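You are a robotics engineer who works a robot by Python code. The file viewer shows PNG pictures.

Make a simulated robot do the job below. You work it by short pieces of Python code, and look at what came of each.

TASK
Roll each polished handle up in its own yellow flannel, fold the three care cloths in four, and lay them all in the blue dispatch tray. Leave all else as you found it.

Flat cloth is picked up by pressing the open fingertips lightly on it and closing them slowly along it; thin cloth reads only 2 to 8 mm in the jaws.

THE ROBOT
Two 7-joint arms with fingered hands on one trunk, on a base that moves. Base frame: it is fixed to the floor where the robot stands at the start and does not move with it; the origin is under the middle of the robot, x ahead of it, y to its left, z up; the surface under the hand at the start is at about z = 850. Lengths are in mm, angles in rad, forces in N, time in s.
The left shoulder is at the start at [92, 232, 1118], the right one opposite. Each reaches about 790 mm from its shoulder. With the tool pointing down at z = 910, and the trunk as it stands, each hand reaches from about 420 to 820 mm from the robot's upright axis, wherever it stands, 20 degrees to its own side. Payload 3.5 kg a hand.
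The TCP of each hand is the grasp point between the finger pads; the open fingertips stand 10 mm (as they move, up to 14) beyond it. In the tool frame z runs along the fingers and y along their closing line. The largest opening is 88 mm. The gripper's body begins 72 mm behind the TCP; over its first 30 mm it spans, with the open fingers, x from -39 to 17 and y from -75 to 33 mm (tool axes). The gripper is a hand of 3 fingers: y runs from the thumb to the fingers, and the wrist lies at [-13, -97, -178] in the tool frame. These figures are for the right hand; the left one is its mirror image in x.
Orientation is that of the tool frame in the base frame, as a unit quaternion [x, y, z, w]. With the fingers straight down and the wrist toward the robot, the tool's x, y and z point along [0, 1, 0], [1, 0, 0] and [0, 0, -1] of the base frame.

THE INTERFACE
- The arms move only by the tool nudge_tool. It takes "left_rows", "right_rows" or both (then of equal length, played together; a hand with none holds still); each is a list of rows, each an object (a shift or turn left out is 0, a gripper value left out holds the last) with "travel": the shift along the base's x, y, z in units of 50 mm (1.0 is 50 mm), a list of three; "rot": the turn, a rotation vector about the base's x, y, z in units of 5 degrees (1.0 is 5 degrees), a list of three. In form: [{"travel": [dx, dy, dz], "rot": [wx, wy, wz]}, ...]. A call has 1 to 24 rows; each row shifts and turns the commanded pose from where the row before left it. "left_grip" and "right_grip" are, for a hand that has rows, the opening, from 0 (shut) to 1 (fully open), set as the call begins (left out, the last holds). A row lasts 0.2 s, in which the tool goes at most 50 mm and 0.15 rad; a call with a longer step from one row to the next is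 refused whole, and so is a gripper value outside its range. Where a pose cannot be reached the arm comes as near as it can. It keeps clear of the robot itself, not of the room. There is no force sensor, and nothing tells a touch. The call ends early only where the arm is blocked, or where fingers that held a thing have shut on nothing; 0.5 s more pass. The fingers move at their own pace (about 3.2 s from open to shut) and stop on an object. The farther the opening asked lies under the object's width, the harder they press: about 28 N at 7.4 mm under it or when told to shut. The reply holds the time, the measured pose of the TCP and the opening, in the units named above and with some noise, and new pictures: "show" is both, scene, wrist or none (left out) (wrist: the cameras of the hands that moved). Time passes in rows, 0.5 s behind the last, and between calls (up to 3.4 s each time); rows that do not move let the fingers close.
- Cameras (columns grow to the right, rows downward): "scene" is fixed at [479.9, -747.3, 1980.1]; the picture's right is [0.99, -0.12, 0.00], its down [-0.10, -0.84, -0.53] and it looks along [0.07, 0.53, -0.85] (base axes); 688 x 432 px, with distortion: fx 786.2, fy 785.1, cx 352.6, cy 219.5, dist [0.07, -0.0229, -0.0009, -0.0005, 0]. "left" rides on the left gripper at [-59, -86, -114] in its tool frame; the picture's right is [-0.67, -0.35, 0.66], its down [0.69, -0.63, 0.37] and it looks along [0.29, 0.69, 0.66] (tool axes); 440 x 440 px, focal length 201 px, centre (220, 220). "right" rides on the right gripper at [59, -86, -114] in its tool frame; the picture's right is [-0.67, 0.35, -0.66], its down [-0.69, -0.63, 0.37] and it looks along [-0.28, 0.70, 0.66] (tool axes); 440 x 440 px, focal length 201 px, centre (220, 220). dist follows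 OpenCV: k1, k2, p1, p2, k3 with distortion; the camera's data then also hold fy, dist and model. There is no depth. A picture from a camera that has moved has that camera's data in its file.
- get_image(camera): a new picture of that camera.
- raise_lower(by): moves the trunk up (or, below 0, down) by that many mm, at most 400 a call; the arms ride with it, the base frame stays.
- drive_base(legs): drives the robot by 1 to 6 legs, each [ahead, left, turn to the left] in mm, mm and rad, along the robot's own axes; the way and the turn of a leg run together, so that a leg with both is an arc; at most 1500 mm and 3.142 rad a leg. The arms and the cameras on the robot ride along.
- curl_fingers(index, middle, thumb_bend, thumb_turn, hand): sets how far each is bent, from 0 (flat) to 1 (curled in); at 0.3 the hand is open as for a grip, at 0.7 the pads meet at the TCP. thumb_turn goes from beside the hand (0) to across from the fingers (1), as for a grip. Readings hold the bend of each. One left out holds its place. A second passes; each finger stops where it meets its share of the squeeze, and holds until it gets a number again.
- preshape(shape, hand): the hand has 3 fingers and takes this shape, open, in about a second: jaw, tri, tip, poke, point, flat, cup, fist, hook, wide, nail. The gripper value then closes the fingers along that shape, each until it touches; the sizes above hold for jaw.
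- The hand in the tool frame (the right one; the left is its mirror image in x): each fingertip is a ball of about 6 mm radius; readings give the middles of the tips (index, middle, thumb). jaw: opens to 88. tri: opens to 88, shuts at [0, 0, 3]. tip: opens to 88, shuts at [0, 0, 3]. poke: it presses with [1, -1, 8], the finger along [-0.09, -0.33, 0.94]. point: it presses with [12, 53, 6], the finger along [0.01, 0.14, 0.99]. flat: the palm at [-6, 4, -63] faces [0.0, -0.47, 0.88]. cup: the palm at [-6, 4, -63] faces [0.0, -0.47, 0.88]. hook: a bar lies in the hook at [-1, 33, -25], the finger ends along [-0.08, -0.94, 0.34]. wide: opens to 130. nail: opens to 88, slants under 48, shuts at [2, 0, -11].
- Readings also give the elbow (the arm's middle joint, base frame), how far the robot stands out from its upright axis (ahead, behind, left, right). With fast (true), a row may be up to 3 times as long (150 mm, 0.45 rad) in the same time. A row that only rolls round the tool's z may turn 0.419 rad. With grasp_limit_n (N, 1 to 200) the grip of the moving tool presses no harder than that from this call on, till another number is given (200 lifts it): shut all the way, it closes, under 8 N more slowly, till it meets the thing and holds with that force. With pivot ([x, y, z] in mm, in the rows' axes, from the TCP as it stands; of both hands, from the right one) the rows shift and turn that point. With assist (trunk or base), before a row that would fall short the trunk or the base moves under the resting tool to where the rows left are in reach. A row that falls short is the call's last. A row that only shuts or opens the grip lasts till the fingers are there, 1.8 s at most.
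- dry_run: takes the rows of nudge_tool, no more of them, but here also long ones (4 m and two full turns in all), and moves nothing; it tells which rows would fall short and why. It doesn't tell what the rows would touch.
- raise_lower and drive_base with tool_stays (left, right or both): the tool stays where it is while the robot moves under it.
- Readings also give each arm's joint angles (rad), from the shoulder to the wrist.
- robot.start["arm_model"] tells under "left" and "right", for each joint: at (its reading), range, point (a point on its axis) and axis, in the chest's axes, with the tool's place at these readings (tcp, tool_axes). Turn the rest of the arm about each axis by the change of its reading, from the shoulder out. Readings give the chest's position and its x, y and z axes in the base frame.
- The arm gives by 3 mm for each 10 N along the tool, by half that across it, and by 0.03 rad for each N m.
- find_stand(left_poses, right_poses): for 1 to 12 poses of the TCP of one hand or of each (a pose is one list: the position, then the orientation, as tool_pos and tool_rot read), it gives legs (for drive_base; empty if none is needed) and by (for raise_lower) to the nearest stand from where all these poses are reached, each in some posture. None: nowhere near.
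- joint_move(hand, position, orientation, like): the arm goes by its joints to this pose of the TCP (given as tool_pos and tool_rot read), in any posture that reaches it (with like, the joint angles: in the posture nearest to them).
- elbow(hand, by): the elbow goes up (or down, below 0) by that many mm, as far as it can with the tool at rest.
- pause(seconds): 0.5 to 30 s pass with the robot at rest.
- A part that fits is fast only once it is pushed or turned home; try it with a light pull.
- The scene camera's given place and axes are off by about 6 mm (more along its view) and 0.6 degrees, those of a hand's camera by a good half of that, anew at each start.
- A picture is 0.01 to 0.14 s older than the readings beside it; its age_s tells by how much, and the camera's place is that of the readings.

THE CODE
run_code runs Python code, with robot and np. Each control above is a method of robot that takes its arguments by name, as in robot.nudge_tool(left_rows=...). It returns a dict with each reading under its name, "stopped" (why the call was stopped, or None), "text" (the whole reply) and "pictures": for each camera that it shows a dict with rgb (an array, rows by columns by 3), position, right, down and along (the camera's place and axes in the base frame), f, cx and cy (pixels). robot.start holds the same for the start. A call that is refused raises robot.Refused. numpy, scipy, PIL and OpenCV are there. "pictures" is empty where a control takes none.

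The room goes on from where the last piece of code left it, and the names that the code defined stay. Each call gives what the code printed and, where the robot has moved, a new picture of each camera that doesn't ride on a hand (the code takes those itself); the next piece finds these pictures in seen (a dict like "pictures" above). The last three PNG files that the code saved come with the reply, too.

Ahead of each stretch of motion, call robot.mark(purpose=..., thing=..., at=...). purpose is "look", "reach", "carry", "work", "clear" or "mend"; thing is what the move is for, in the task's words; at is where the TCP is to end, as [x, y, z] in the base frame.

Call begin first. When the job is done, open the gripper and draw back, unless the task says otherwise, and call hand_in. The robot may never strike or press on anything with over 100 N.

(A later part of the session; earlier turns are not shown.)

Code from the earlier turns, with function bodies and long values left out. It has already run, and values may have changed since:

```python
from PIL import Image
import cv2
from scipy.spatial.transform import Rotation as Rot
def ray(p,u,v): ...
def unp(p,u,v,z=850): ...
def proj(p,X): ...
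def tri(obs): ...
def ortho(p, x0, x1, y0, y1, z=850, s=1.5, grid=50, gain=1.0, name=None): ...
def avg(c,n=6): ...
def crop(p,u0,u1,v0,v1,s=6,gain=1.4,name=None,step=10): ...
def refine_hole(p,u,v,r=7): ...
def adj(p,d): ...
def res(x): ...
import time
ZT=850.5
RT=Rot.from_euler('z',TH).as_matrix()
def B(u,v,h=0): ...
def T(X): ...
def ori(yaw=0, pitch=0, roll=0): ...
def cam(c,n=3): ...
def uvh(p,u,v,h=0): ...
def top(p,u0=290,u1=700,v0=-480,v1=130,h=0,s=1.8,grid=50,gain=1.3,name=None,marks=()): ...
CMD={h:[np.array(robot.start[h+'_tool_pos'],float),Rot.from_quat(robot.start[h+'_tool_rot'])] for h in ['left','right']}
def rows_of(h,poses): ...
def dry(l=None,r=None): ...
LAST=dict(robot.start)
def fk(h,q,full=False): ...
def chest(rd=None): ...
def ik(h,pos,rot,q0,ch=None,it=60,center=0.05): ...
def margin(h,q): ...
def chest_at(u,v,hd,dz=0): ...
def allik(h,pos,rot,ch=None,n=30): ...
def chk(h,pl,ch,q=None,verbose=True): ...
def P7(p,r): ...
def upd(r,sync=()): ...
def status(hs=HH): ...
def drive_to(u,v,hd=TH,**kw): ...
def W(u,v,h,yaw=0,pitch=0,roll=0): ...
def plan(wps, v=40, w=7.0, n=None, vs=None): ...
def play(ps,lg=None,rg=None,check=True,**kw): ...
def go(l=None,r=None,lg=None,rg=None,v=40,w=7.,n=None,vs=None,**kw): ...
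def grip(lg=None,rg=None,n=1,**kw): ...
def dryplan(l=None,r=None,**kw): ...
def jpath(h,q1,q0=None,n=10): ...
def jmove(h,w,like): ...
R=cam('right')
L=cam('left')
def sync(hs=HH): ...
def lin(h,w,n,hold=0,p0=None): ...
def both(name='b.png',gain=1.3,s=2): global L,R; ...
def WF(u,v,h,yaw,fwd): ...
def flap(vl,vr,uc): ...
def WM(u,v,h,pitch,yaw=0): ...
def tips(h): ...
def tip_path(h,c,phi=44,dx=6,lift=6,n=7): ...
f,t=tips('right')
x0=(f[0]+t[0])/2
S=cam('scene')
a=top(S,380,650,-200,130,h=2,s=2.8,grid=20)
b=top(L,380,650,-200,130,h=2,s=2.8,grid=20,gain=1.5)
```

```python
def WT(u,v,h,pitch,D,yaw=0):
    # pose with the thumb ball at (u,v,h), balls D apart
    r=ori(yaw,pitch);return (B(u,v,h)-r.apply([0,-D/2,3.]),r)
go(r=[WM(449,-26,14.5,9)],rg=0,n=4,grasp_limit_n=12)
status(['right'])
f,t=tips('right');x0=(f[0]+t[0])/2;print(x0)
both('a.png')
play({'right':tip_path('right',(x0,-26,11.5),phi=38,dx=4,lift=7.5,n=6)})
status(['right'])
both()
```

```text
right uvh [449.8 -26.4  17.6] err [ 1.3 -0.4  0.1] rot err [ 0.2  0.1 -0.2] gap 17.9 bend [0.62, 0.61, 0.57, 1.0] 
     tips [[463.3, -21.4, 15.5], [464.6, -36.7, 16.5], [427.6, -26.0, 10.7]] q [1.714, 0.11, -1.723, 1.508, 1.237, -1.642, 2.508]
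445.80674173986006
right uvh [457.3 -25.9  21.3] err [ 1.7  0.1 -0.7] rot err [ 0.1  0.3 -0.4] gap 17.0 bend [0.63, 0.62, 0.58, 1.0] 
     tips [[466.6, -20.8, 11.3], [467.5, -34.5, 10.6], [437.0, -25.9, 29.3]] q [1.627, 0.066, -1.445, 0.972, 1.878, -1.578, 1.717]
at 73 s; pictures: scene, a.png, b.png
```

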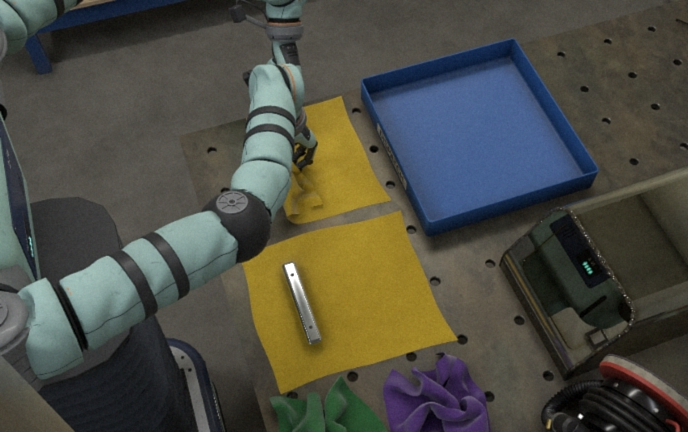

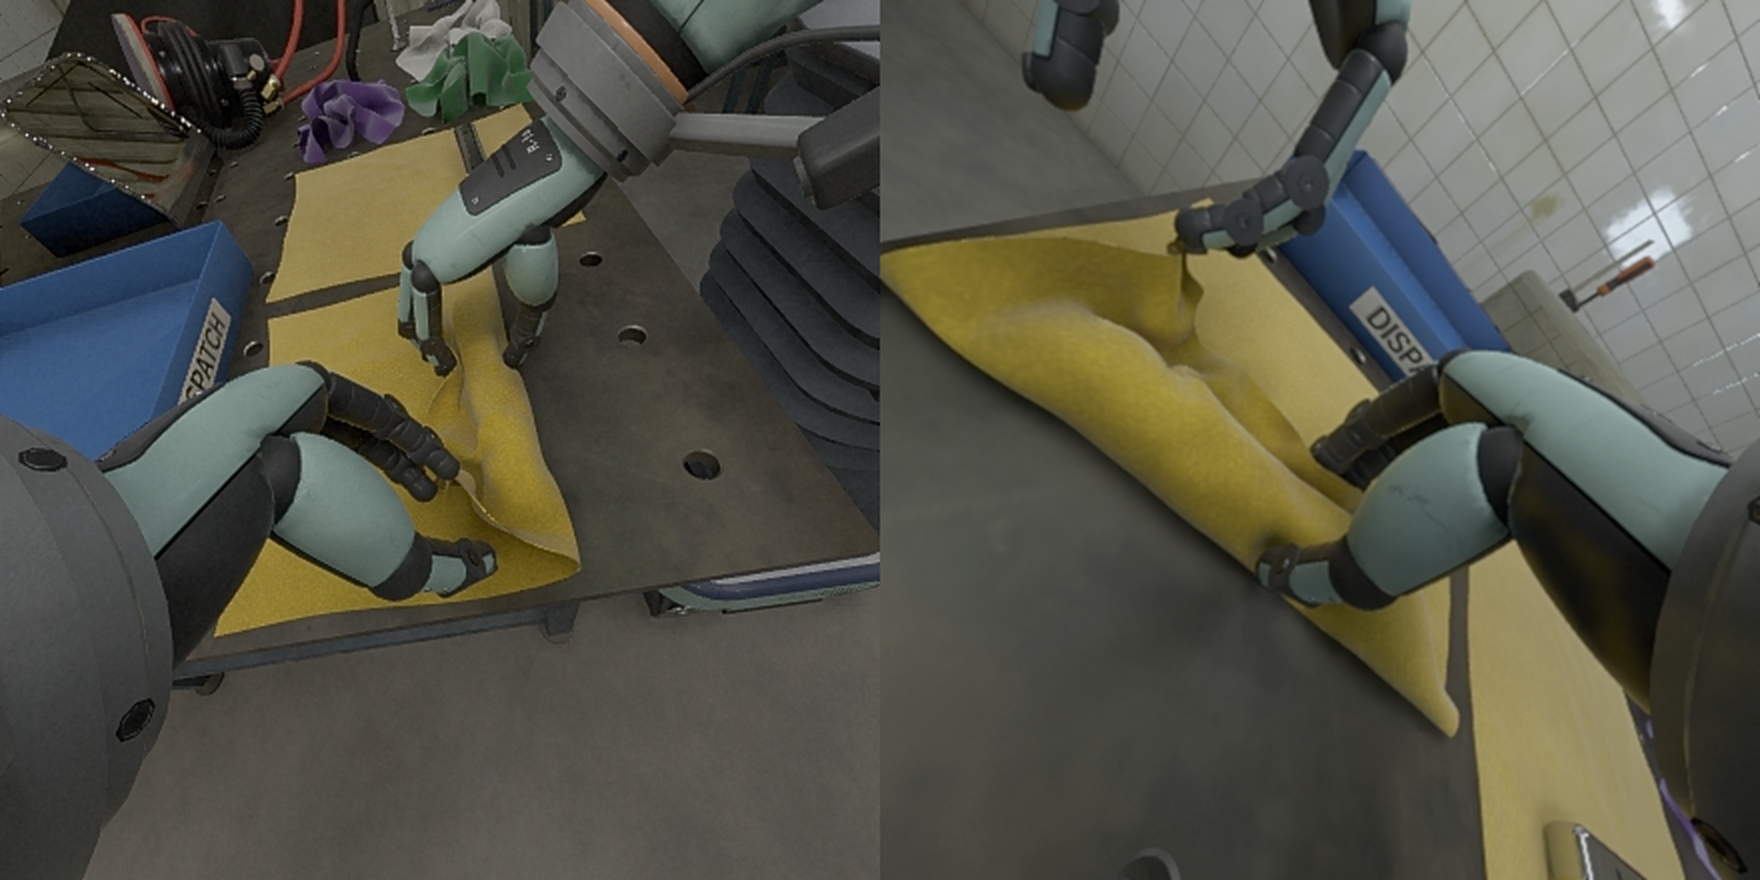

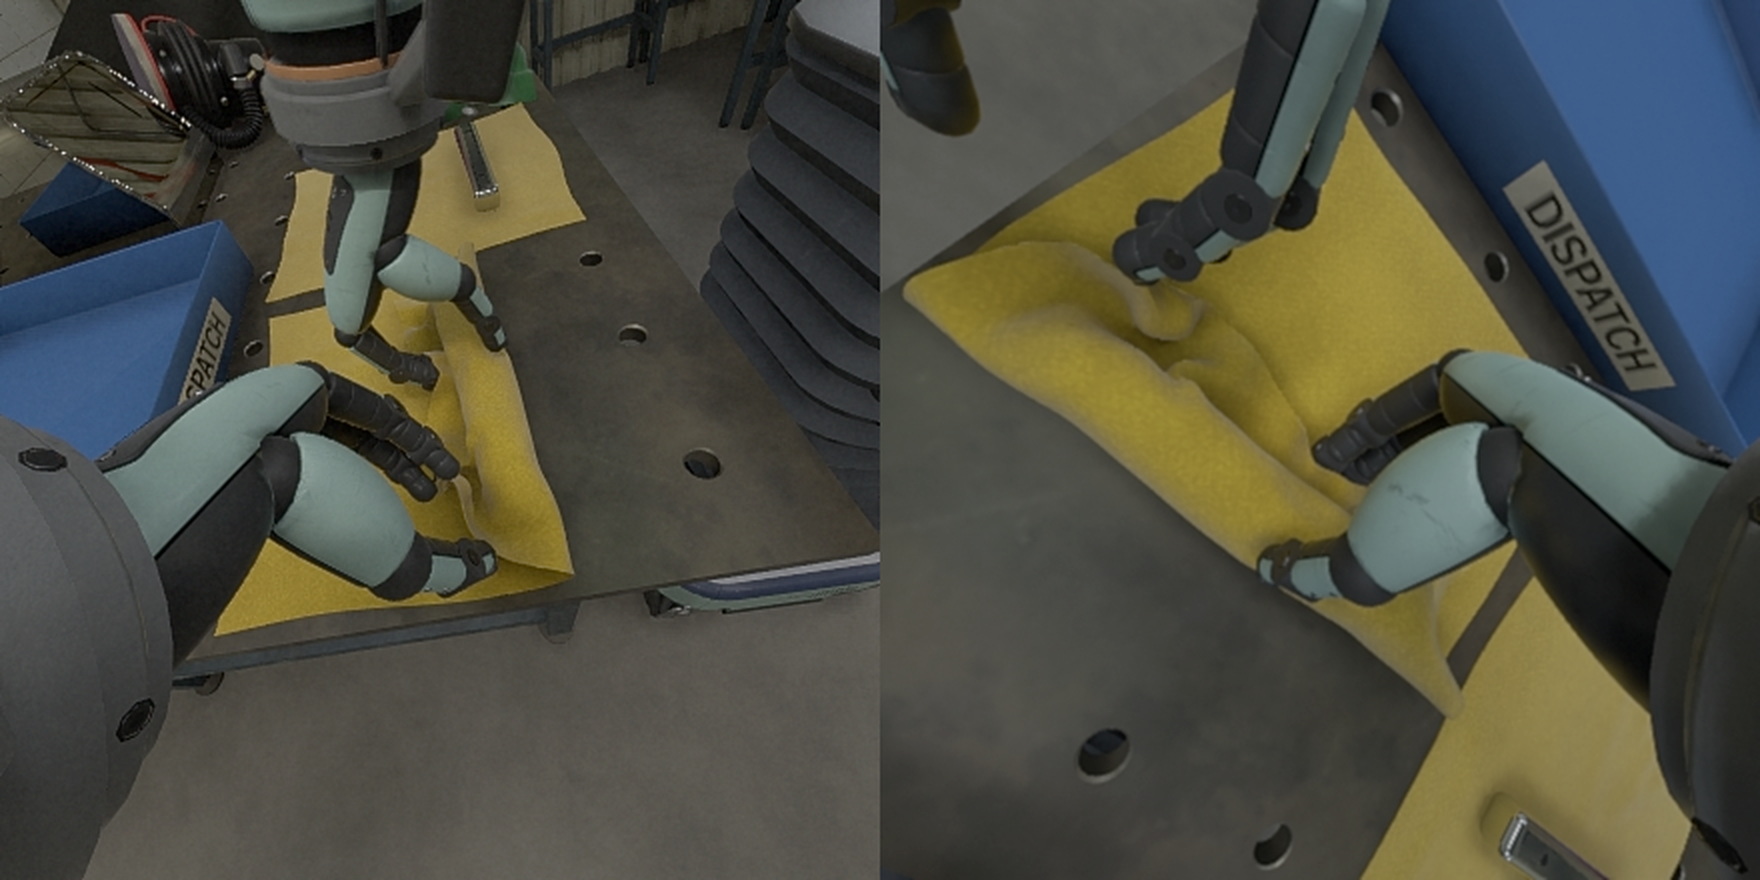

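```python
go(r=[WT(438,-26,29.5,-21,49),WT(451,-26,28,-9,49)],rg=37,vs=[3.5,5],w=4)
status(['right'])
both()
S=cam('scene')
a=top(S,380,650,-200,130,h=2,s=2.8,grid=20);b=top(L,380,650,-200,130,h=2,s=2.8,grid=20,gain=1.5)
Image.fromarray(np.hstack([a,b])).save('a.png')
```

```text
right uvh [476.8 -25.9  26.5] err [ 1.1  0.1 -0.6] rot err [ 0.4  0.1 -0.2] gap 35.3 bend [0.53, 0.54, 0.54, 1.0] 
     tips [[501.0, -21.1, 19.4], [500.1, -33.9, 19.8], [451.7, -26.0, 27.2]] q [1.682, 0.134, -1.573, 1.243, 1.517, -1.47, 2.021]
at 75 s; pictures: scene, b.png, a.png
```

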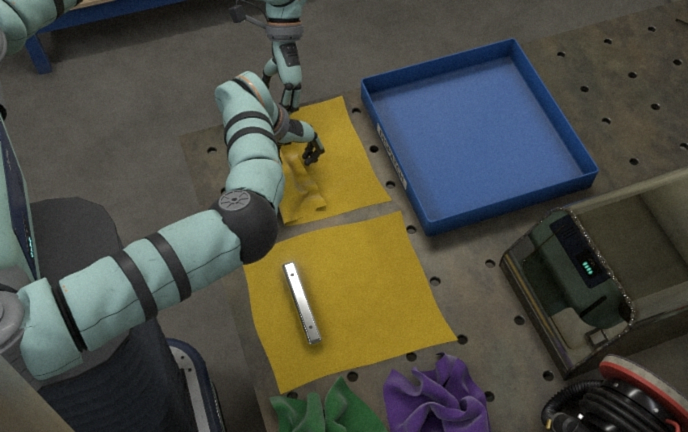

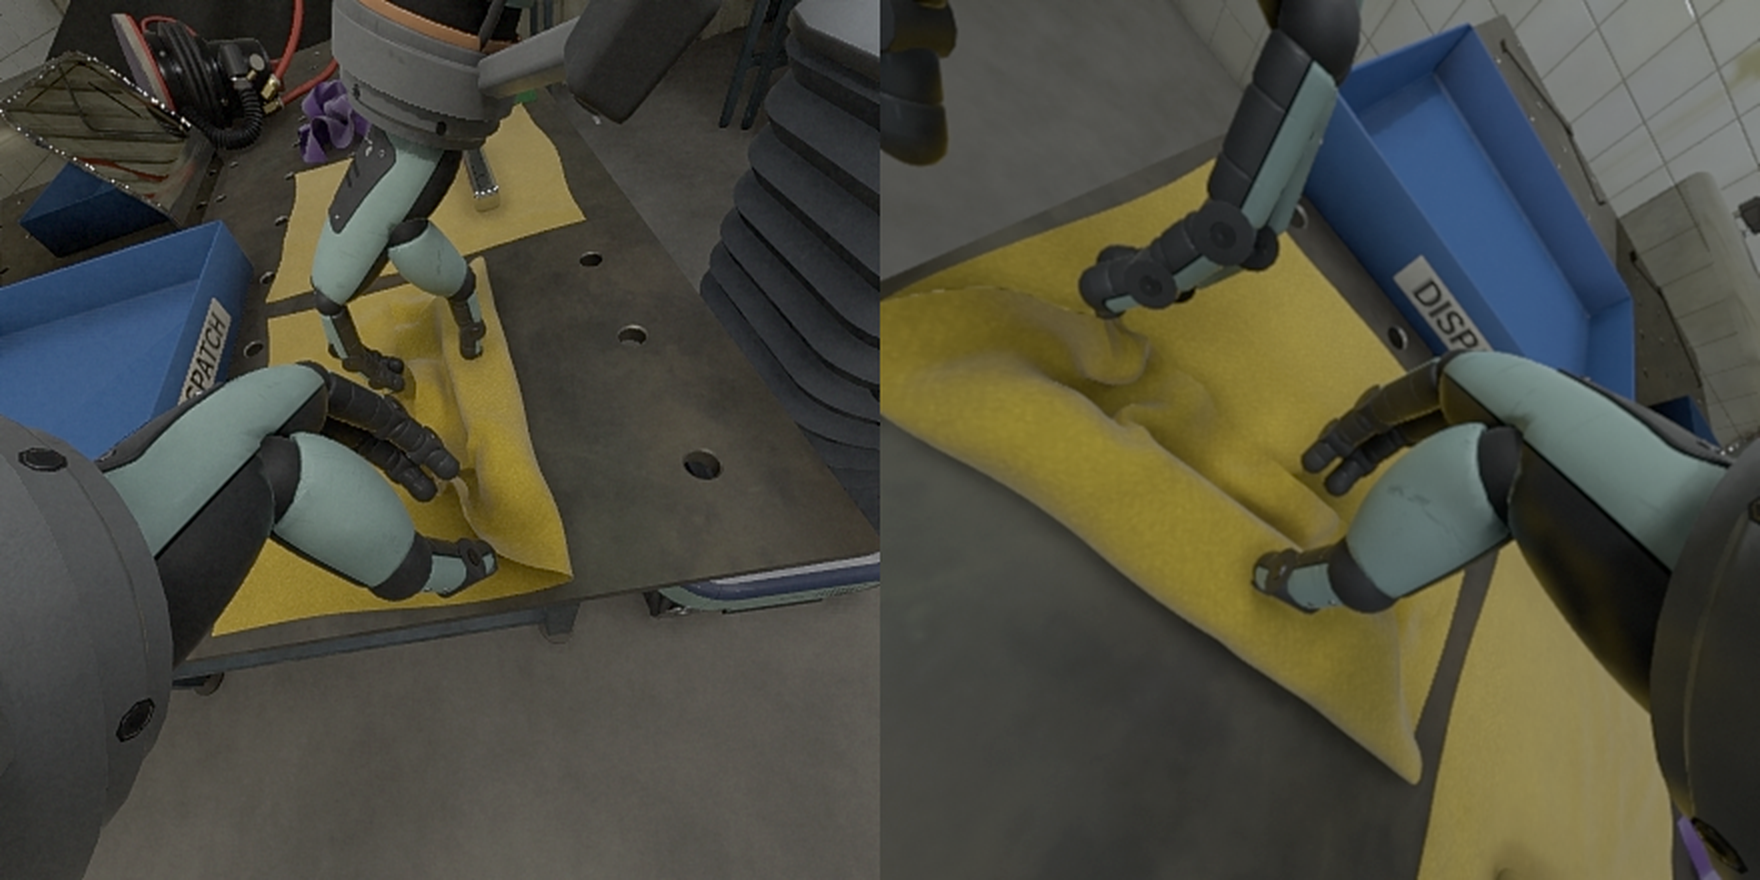

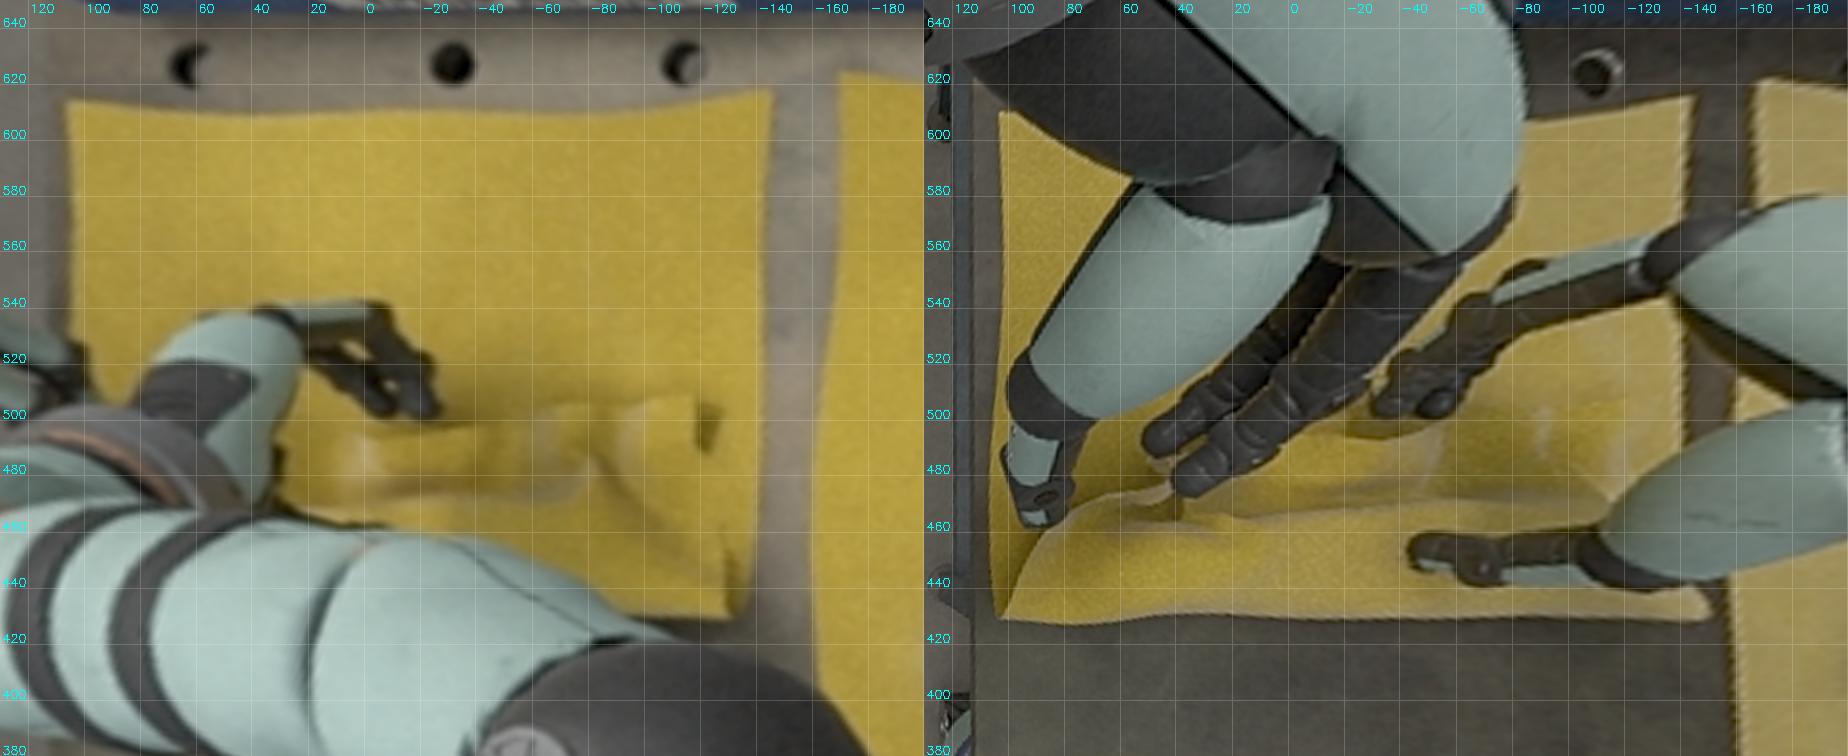

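```python
w=W(505,112,42,-90,42)
dryplan(l=[w])
q,e,a,el=ik('left',*w,np.array(LAST['left_joint angles']));print(q,e,T(el))
for yw,pt in [(-75,40),(-60,40),(-70,30)]:
    w=W(505,112,42,yw,pt);dryplan(l=[w]);print(T(w[0]+w[1].apply([-59,-86,-114])))
```

```text
10 rows: ['every row is in reach', 'left fingertips at the last pose, as now bent (base frame): [[466.0, 202.0, 904.0], [480.0, 205.0, 904.0], [464.0, 235.0, 876.0]]']
[ 0.75  0.56  0.17  0.85  2.62 -2.31 -0.74] 2.604892696897332e-13 [243.2  219.64 127.76]
9 rows: ['every row is in reach', 'left fingertips at the last pose, as now bent (base frame): [[471.0, 202.0, 904.0], [484.0, 209.0, 904.0], [460.0, 234.0, 877.0]]']
[411.99 231.15  74.05]
10 rows: ['every row is in reach', 'left fingertips at the last pose, as now bent (base frame): [[476.0, 204.0, 904.0], [486.0, 213.0, 904.0], [457.0, 232.0, 877.0]]']
[384.33 203.01  74.05]
8 rows: ['every row is in reach', 'left fingertips at the last pose, as now bent (base frame): [[474.0, 201.0, 900.0], [486.0, 209.0, 900.0], [458.0, 236.0, 880.0]]']
[404.59 215.37  97.73]
at 75 s; pictures: scene
```

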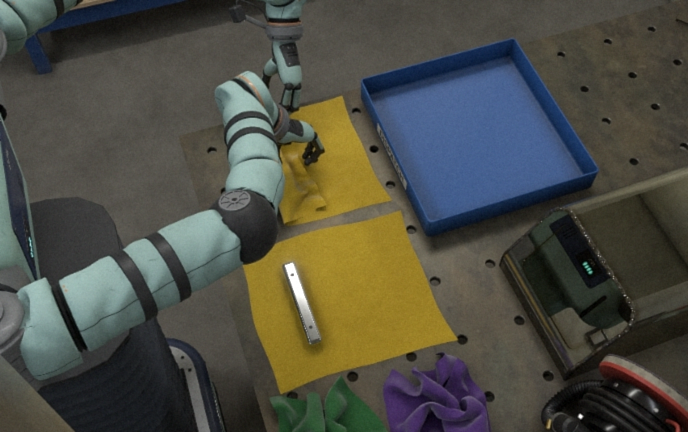

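```python
w=W(508,100,36,-88,52)
robot.mark(purpose='look',thing='handle inside the yellow flannel',at=w[0].tolist())
go(l=[W(500,105,60,-82,22,-12),w],v=15,w=7)
status(['left'])
L=cam('left',6);print(T(L['position']))
Image.fromarray(L['rgb']).resize((880,880),Image.LANCZOS).save('b.png')
def side(p,v,u0=400,u1=540,h0=-15,h1=65,s=8,gain=1.6,name=None):
    us=np.arange(u0,u1,1/s);hs=np.arange(h1,h0,-1/s);HHh,UU=np.meshgrid(hs,us,indexing='ij')
    X=np.stack([UU,np.full_like(UU,v),HHh],-1)@RT.T+[0,0,ZT]
    uv=proj(p,X).astype(np.float32);im=cv2.remap(p['rgb'],uv[...,0],uv[...,1],cv2.INTER_CUBIC)
    im=np.clip(255*((im/255.)**(1/gain)),0,255).astype(np.uint8)
    for x in range(int(np.ceil(u0/10))*10,int(u1),10):
        c=int((x-u0)*s);cv2.line(im,(c,0),(c,8),(0,255,255),1);cv2.putText(im,str(x),(c-10,20),0,0.35,(0,255,255),1)
    for x in range(int(np.ceil(h0/10))*10,int(h1),10):
        c=int((h1-x)*s);cv2.line(im,(0,c),(8,c),(0,255,255),1);cv2.putText(im,str(x),(10,c+4),0,0.35,(0,255,255),1)
    if name: Image.fromarray(im).save(name)
    return im
side(L,55,name='a.png');
```

```text
left uvh [508.7  99.   35.6] err [ 0.7 -1.  -0.4] rot err [ 0.1 -0.  -0.1] gap 29.6 bend [0.56, 0.56, 0.57, 1.0] 
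     tips [[503.8, 83.5, 49.4], [518.4, 84.2, 50.3], [508.2, 111.0, 17.6]] q [0.737, 0.614, -0.045, 0.754, 2.861, -2.154, -0.953]
[446.82 241.55  36.16]
at 77 s; pictures: scene, b.png, a.png
```

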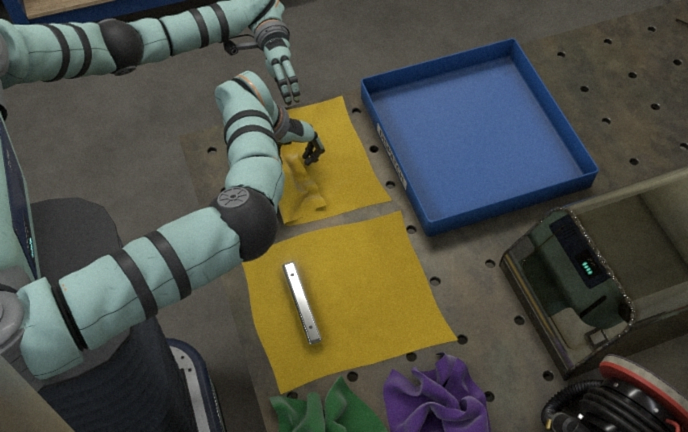

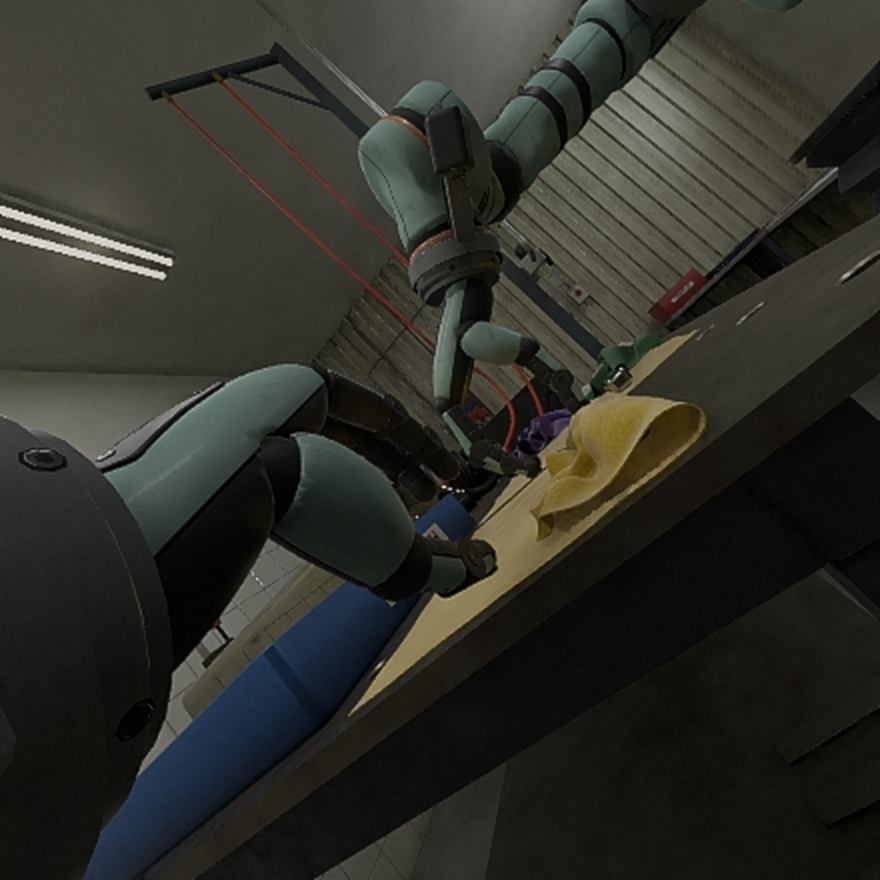

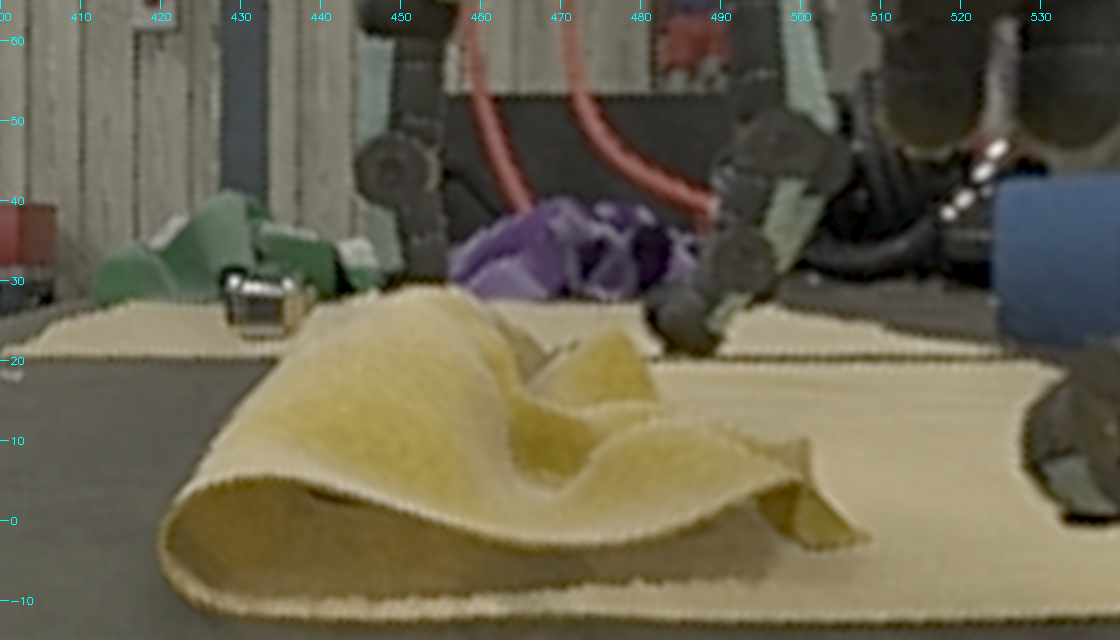

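```python
def look_side(name=None,u0=400,u1=540):
    global L
    L=cam('left',4)
    return side(L,-24,u0,u1,-25,55,name=name)
robot.mark(purpose='work',thing='roll the handle up in the yellow flannel',at=B(470,-24,20).tolist())
go(r=[WT(446,-25,36,-2,49),WT(425,-24,29,8,49),WT(423,-24,12,13,49),WT(429.5,-24,8.5,14,49)],v=12,w=6)
grip(rg=0,grasp_limit_n=12)
status(['right'])
f,t=tips('right');x0=(f[0]+t[0])/2;print(x0)
a=look_side()
play({'right':tip_path('right',(x0,-24,11.5),phi=42,dx=9,lift=4.8,n=6)})
status(['right'])
b=look_side()
Image.fromarray(np.vstack([a,b])).save('a.png')
R=cam('right');Image.fromarray(R['rgb']).resize((880,880),Image.LANCZOS).save('b.png')
```

```text
right uvh [453.1 -24.4  17.4] err [ 0.5 -0.4  0.1] rot err [0.3 0.1 0.1] gap 16.7 bend [0.64, 0.63, 0.56, 1.0] 
     tips [[466.4, -21.0, 16.5], [466.6, -34.5, 16.5], [431.0, -25.9, 8.4]] q [1.744, 0.08, -1.784, 1.511, 1.192, -1.662, 2.597]
448.715578005863
right uvh [465.8 -23.6  17.2] err [ 1.3  0.4 -0.9] rot err [ 0.1  0.1 -0. ] gap 12.7 bend [0.63, 0.64, 0.57, 1.0] 
     tips [[472.9, -17.7, 7.9], [474.4, -32.8, 7.8], [443.3, -25.1, 25.3]] q [1.641, 0.047, -1.478, 0.927, 1.874, -1.534, 1.681]
at 83 s; pictures: scene, a.png, b.png
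```

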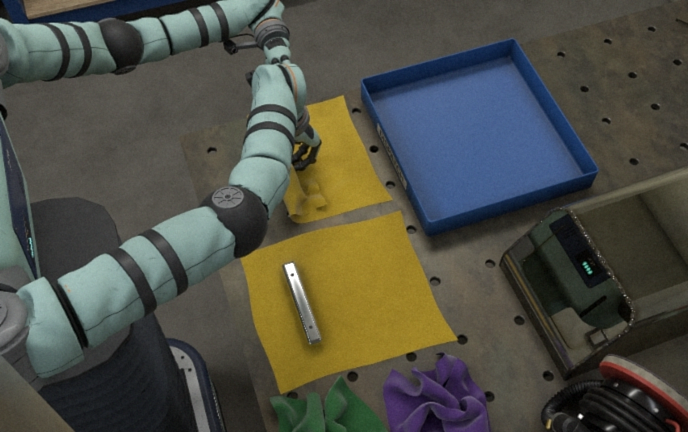

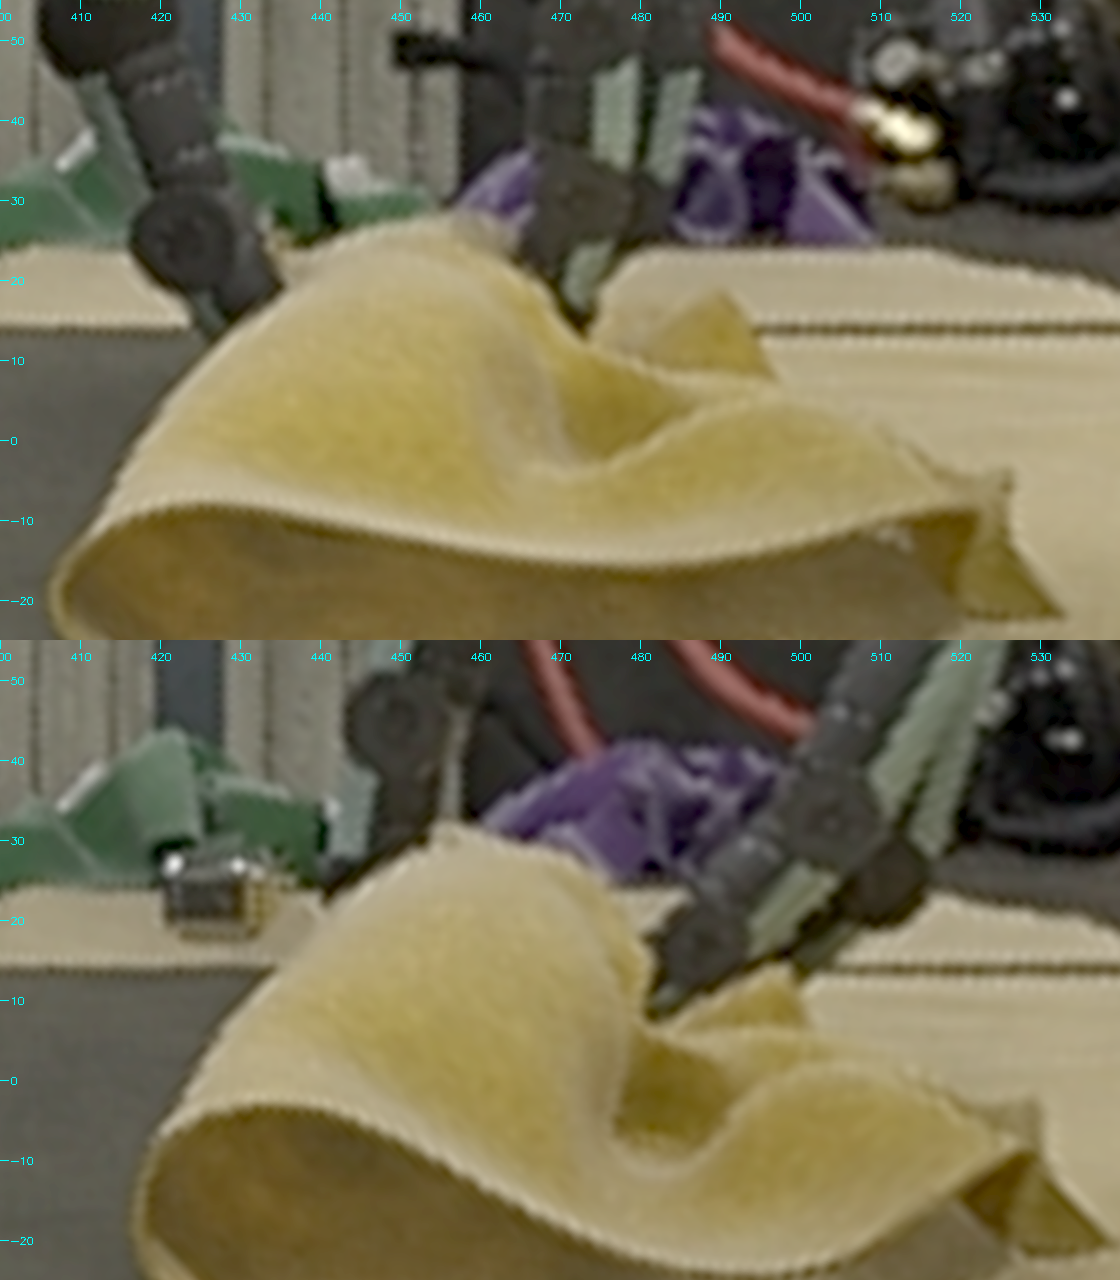

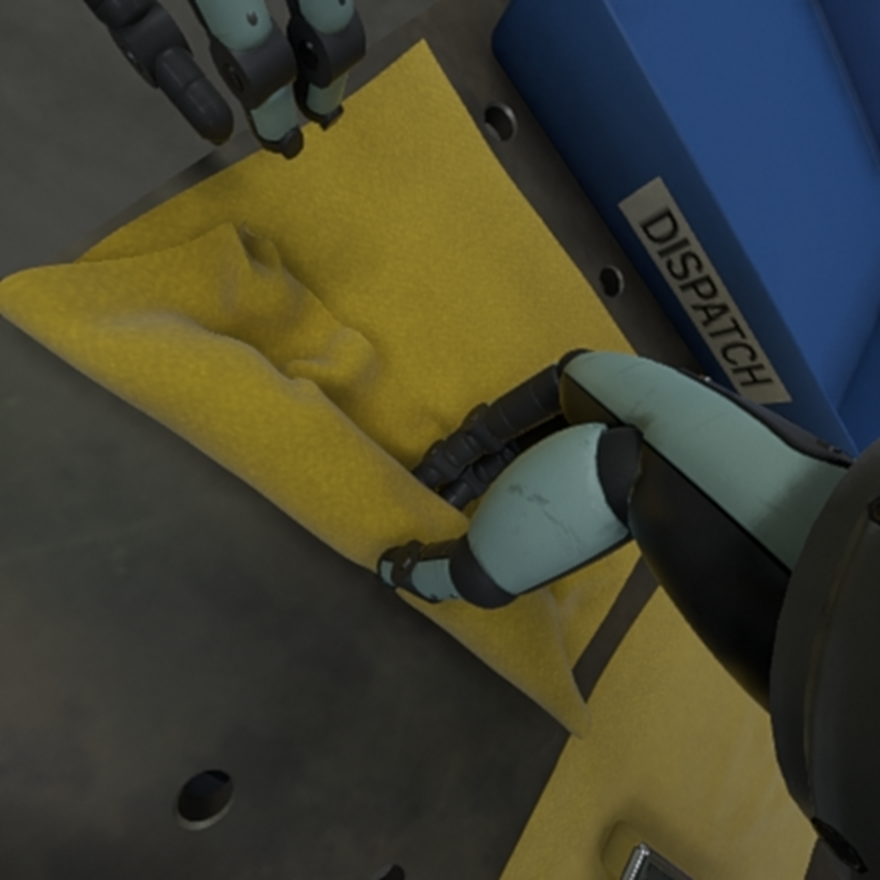

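```python
def over_path(h,Pc,rad,un=(3,6.5,10,13,16,18,19,19),frac=(.04,.15,.28,.44,.6,.76,.9,1.),a_end=0.):
    p,r=CMD[h];f,t=tips(h);th=B(*t);err=np.array(LAST[h+'_tool_pos'])-p;arm=np.array(LAST[h+'_tool_pos'])-th
    a0=np.arctan2(t[0]-Pc[0],t[2]-Pc[1]);r0=np.hypot(t[0]-Pc[0],t[2]-Pc[1]);out=[]
    for i,(d,s) in enumerate(zip(un,frac)):
        a=a0+(np.radians(a_end)-a0)*s;rr=r0+(rad-r0)*min(1,(i+1)/3)
        Q=Rot.from_rotvec(RT@np.array([0,-np.radians(d),0]))
        out.append((B(Pc[0]+rr*np.sin(a),t[1],Pc[1]+rr*np.cos(a))+Q.apply(arm)-err,Q*r))
    return out
play({'right':over_path('right',(458.5,5.5),24.3)},rg=37)
status(['right'])
a=look_side()
S=cam('scene');b=top(S,400,650,-160,120,h=2,s=4,grid=20)
Image.fromarray(np.vstack([a,b])).save('a.png')
R=cam('right');Image.fromarray(R['rgb']).resize((880,880),Image.LANCZOS).save('b.png')
```

```text
right uvh [482.2 -24.3  29.9] err [ 1.1 -0.3 -0.4] rot err [ 0.  -0.   0.1] gap 36.2 bend [0.53, 0.53, 0.53, 1.0] 
     tips [[506.6, -19.3, 21.4], [506.6, -33.9, 22.9], [457.3, -24.7, 31.4]] q [1.714, 0.126, -1.599, 1.215, 1.546, -1.44, 1.993]
at 85 s; pictures: scene, a.png, b.png
```

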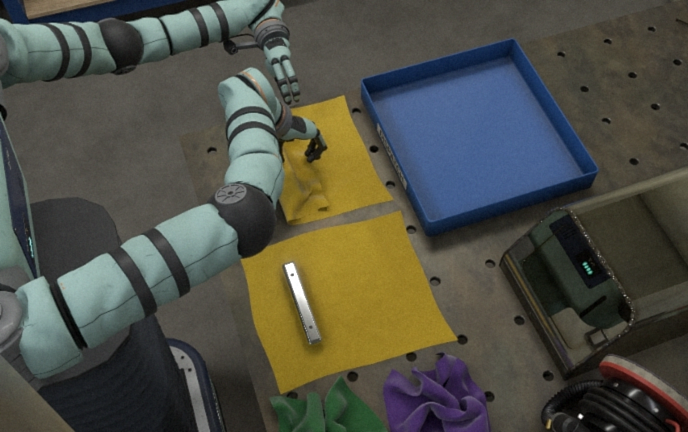

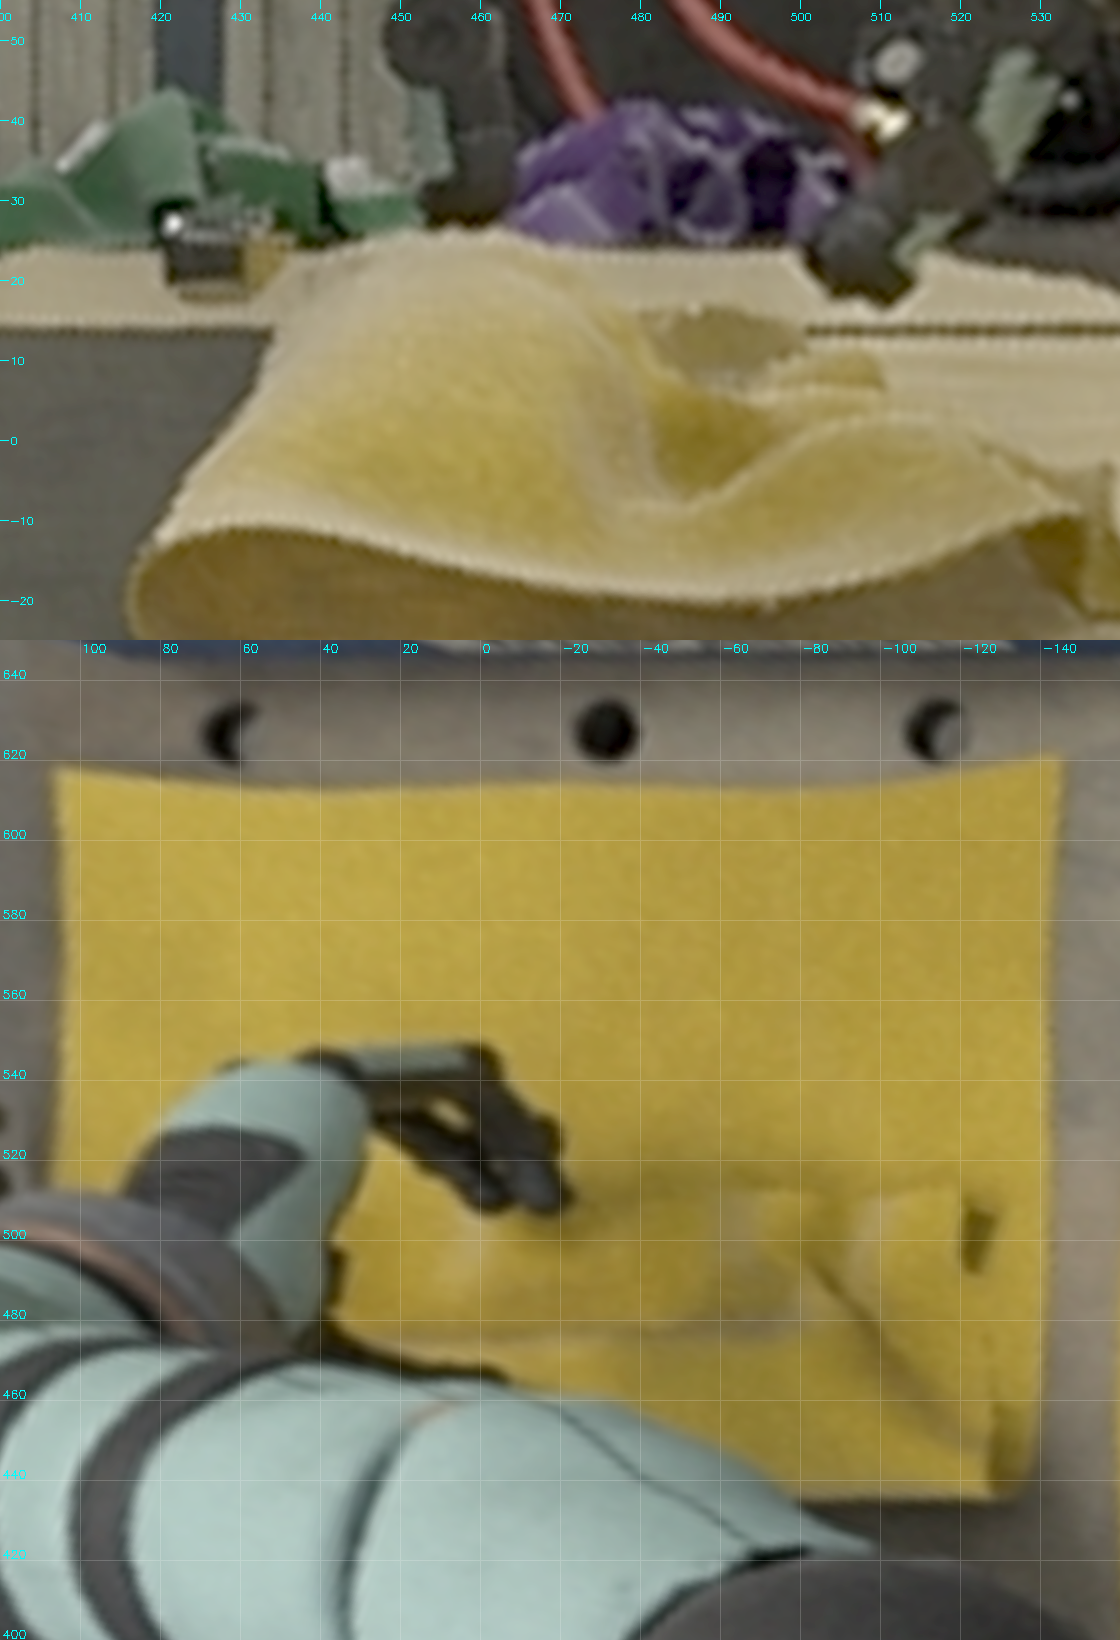

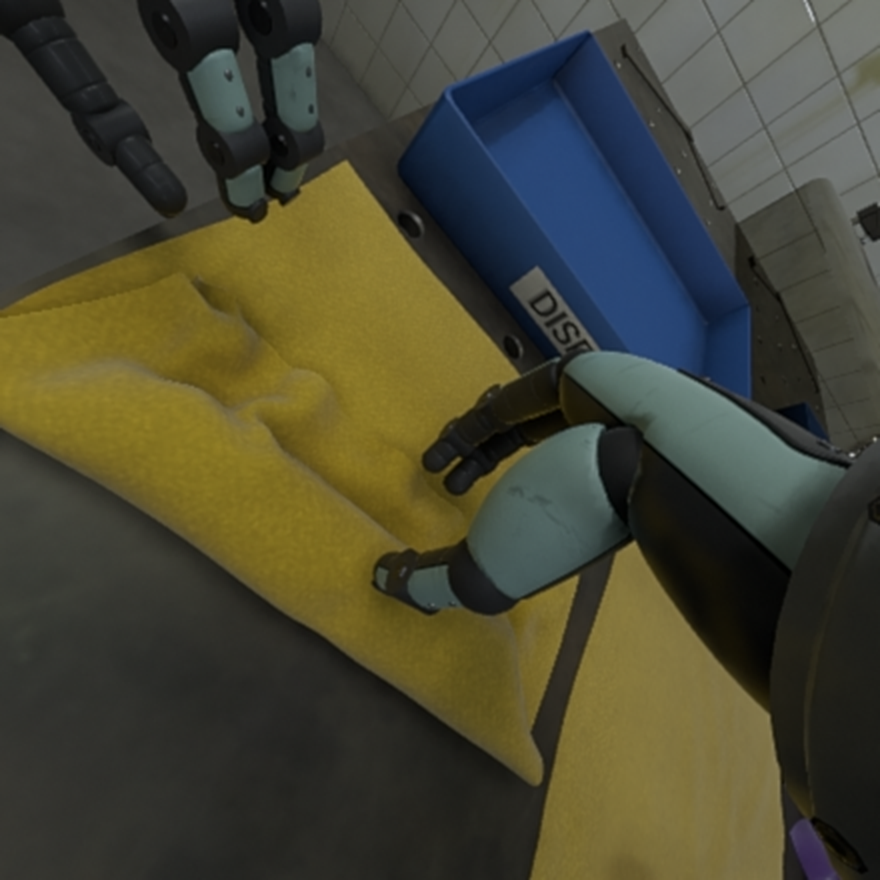

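```python
def sim(path,t_open,N=160,seed=0,a=11.75,T_end=None,open_to=24.8,mu_rng=(0.15,0.8),force=12.,log=False):
    # path: rows of (Mx,Mz,pitch) per 0.2 s, ball-pair middle relative to the bar's first centre; pinch closed at t=0
    g=np.random.default_rng(seed);mu=g.uniform(*mu_rng,N);r=g.uniform(2.5,5.5,N);m=g.uniform(.06,.45,N);I=m*70
    ez=g.uniform(-1.5,1.5,N);dl=g.uniform(-.15,.25,N);aa=a+g.uniform(-.5,.5,N);b=aa-r;spring=g.uniform(0,.15,N)
    dt=1e-4;P_=np.array(path,float);ts=np.arange(len(P_))*.2;T_end=T_end or ts[-1]+.3
    x=np.zeros(N);z=aa.copy();th=np.zeros(N);vx=np.zeros(N);vz=np.zeros(N);w=np.zeros(N)
    k=3.;p0=np.radians(P_[0,2]);y0=(aa+6)/np.cos(p0)
    bx=np.array([-y0*np.cos(p0),y0*np.cos(p0)])+P_[0,0];bz=P_[0,1]+ez+np.array([-y0*np.sin(p0),y0*np.sin(p0)]);bvx=np.zeros((2,N));bvz=np.zeros((2,N))
    st=np.zeros((6,N));kc=20.;mb=.03;fmin=np.full(N,99.);hist=[]
    for it in range(int(T_end/dt)):
        t=it*dt;Mx,Mz,p=[np.interp(t,ts,P_[:,i]) for i in range(3)];p=np.radians(p)
        y=np.minimum(y0-force/k*min(1,t/.15)+np.maximum(0,t-t_open-dl)*13.7,open_to)
        c,s=np.cos(th),np.sin(th);Fx=np.zeros(N);Fz=-m*9.81;Tq=-spring*m*9.81*7*(th>0.05)
        for j,sg in enumerate((-1,1)):
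            dx,dz=bx[j]-x,bz[j]-z;lx=c*dx-s*dz;lz=s*dx+c*dz
            qx,qz=lx-np.clip(lx,-b,b),lz-np.clip(lz,-b,b);d=np.hypot(qx,qz)+1e-9;nx=(c*qx+s*qz)/d;nz=(-s*qx+c*qz)/d
            pen=r+6-d;rx,rz=dx-6*nx,dz-6*nz;rvx=bvx[j]-(vx+w*rz);rvz=bvz[j]-(vz-w*rx)
            fn=np.maximum(0,kc*pen-.01*(rvx*nx+rvz*nz))*(pen>0);vt=rvx*nz-rvz*nx
            st[j]=np.clip(st[j]+kc*vt*dt,-mu*fn,mu*fn);ft=np.clip(st[j]+.005*vt,-mu*fn,mu*fn)
            fx=-fn*nx+ft*nz;fz=-fn*nz-ft*nx;Fx=Fx+fx;Fz=Fz+fz;Tq=Tq+rz*fx-rx*fz
            gx=Mx+sg*y*np.cos(p);gz=Mz+ez+sg*y*np.sin(p)
            bvx[j]+=dt*1000*(k*(gx-bx[j])-.02*bvx[j]-fx)/mb;bvz[j]+=dt*1000*(k*(gz-bz[j])-.02*bvz[j]-fz+kc*np.maximum(0,(8.5 if j else 6)-bz[j]))/mb
        for j,(sx,sz) in enumerate(((1,-1),(-1,-1),(1,1),(-1,1))):
            rx=c*sx*b+s*sz*b;rz=-s*sx*b+c*sz*b-r;pen=-(z+rz);vt=vx+w*rz
            fn=np.maximum(0,kc*pen-.03*(vz-w*rx))*(pen>0)
            st[2+j]=np.clip(st[2+j]+kc*vt*dt,-mu*fn,mu*fn);ft=-np.clip(st[2+j]+.005*vt,-mu*fn,mu*fn)
            Fx=Fx+ft;Fz=Fz+fn;Tq=Tq+rz*ft-rx*fn
        vx+=dt*1000*Fx/m;vz+=dt*1000*Fz/m;w+=dt*1000*Tq/I;x+=vx*dt;z+=vz*dt;th+=w*dt;bx+=bvx*dt;bz+=bvz*dt
        fmin=np.minimum(fmin,bz[1])
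        if log and it%2000==0: hist.append((round(t,1),np.percentile(np.degrees(th),[10,50,90]).round()))
    if log: print(*hist,sep='\n')
    return np.degrees(th),x,mu,r,fmin
def mk(off,p0,p1,lift,dx,thumb,n=6,a=11.75,Dopen=49.6):
    P_=[(0,a+off,p0)]*2
    for s in np.linspace(0,1,n+1)[1:]:
        ph=np.radians((p0-p1)*s);P_.append((dx*s+off*np.sin(ph),a+lift*np.sin(s*np.pi/2)+off*np.cos(ph),p0+(p1-p0)*s))
    P_+= [P_[-1]]*2;t_open=(len(P_)-1)*.2
    Mx,Mz,p=P_[-1];h0=a+6;tx=Mx-h0*np.cos(np.radians(p));tz=Mz-h0*np.sin(np.radians(p))
    for i,(ddx,ddz,pp) in enumerate(thumb):
        y=min(max(h0,h0-4+13.7*.2*(i+1)),Dopen/2)
        P_.append((tx+ddx+y*np.cos(np.radians(pp)),tz+ddz+y*np.sin(np.radians(pp)),pp))
    return P_,t_open
def rep(nm,P_,to,**kw):
    th,x,mu,r,fm=sim(P_,to,**kw);ok=np.abs(th-90)<25
    print(nm,'ok %.2f'%ok.mean(),'lowmu %.2f'%ok[mu<.3].mean(),'midmu %.2f'%ok[(mu>=.3)&(mu<.5)].mean(),'himu %.2f'%ok[mu>=.5].mean(),'x',np.percentile(x[ok],[10,50,90]).round() if ok.any() else '','finger min',np.median(fm).round(1))
t0=time.time()
rep('attempt3',*mk(.7,14,-28,4.5,9,[(.3,.2,-25),(1,1,-21.5),(3,2.5,-18),(5.3,3.8,-15),(8,5,-12),(10.5,5.6,-10),(12.5,6,-9),(14,6,-9)]))
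rep('attempt2',*mk(1.7,9,-29,7,5,[(-.5,0,-27),(0,0,-24),(1,0,-21),(5,-.7,-17),(10,-1.5,-12),(14,-2,-9)]))
rep('high45',*mk(4,0,-48,8,9,[(.5,-1,-48),(1.5,-2.5,-45),(3.5,-4,-37),(6,-5,-30),(9,-5.5,-23),(12,-5.5,-17),(14,-5,-12),(15,-4.5,-8)]))
print(time.time()-t0)
```

```text
attempt3 ok 0.71 lowmu 0.09 midmu 0.83 himu 0.90 x [18. 23. 28.] finger min 9.0
attempt2 ok 0.49 lowmu 0.41 midmu 0.88 himu 0.32 x [11. 19. 24.] finger min 11.7
high45 ok 0.78 lowmu 0.56 midmu 0.76 himu 0.87 x [12. 19. 24.] finger min 8.1
31.6742103099823
at 85 s; pictures: none, as the robot has not moved
```

```python
import os,importlib.util
print(os.cpu_count(),[m for m in ['numba','jax','torch','cffi','matplotlib','skimage'] if importlib.util.find_spec(m)])
P3,to3=mk(.7,14,-28,4.5,9,[(.3,.2,-25),(1,1,-21.5),(3,2.5,-18),(5.3,3.8,-15),(8,5,-12),(10.5,5.6,-10),(12.5,6,-9),(14,6,-9)])
th,x,mu,r,fm=sim(P3,to3,N=300,mu_rng=(.1,.3),log=True)
print(np.percentile(x[th<20],[10,50,90]))
```

```text
2 []
(0.0, array([0., 0., 0.]))
(0.2, array([-7., -3., -0.]))
(0.4, array([-3.,  0.,  1.]))
(0.6, array([0., 4., 7.]))
(0.8, array([ 6., 10., 13.]))
(1.0, array([13., 17., 20.]))
(1.2, array([20., 23., 27.]))
(1.4, array([27., 31., 34.]))
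(1.6, array([28., 31., 34.]))
(1.8, array([27., 31., 34.]))
(2.0, array([15., 26., 29.]))
(2.2, array([-0., 18., 24.]))
(2.4, array([-0.,  0., 27.]))
(2.6, array([-0.,  0., 36.]))
(2.8, array([-0.,  0., 42.]))
(3.0, array([-0.,  0., 47.]))
(3.2, array([-0.,  0., 84.]))
(3.4, array([-0.,  0., 90.]))
(3.6, array([-0.,  0., 90.]))
[ 8.69 11.38 14.65]
at 85 s; pictures: none, as the robot has not moved
```

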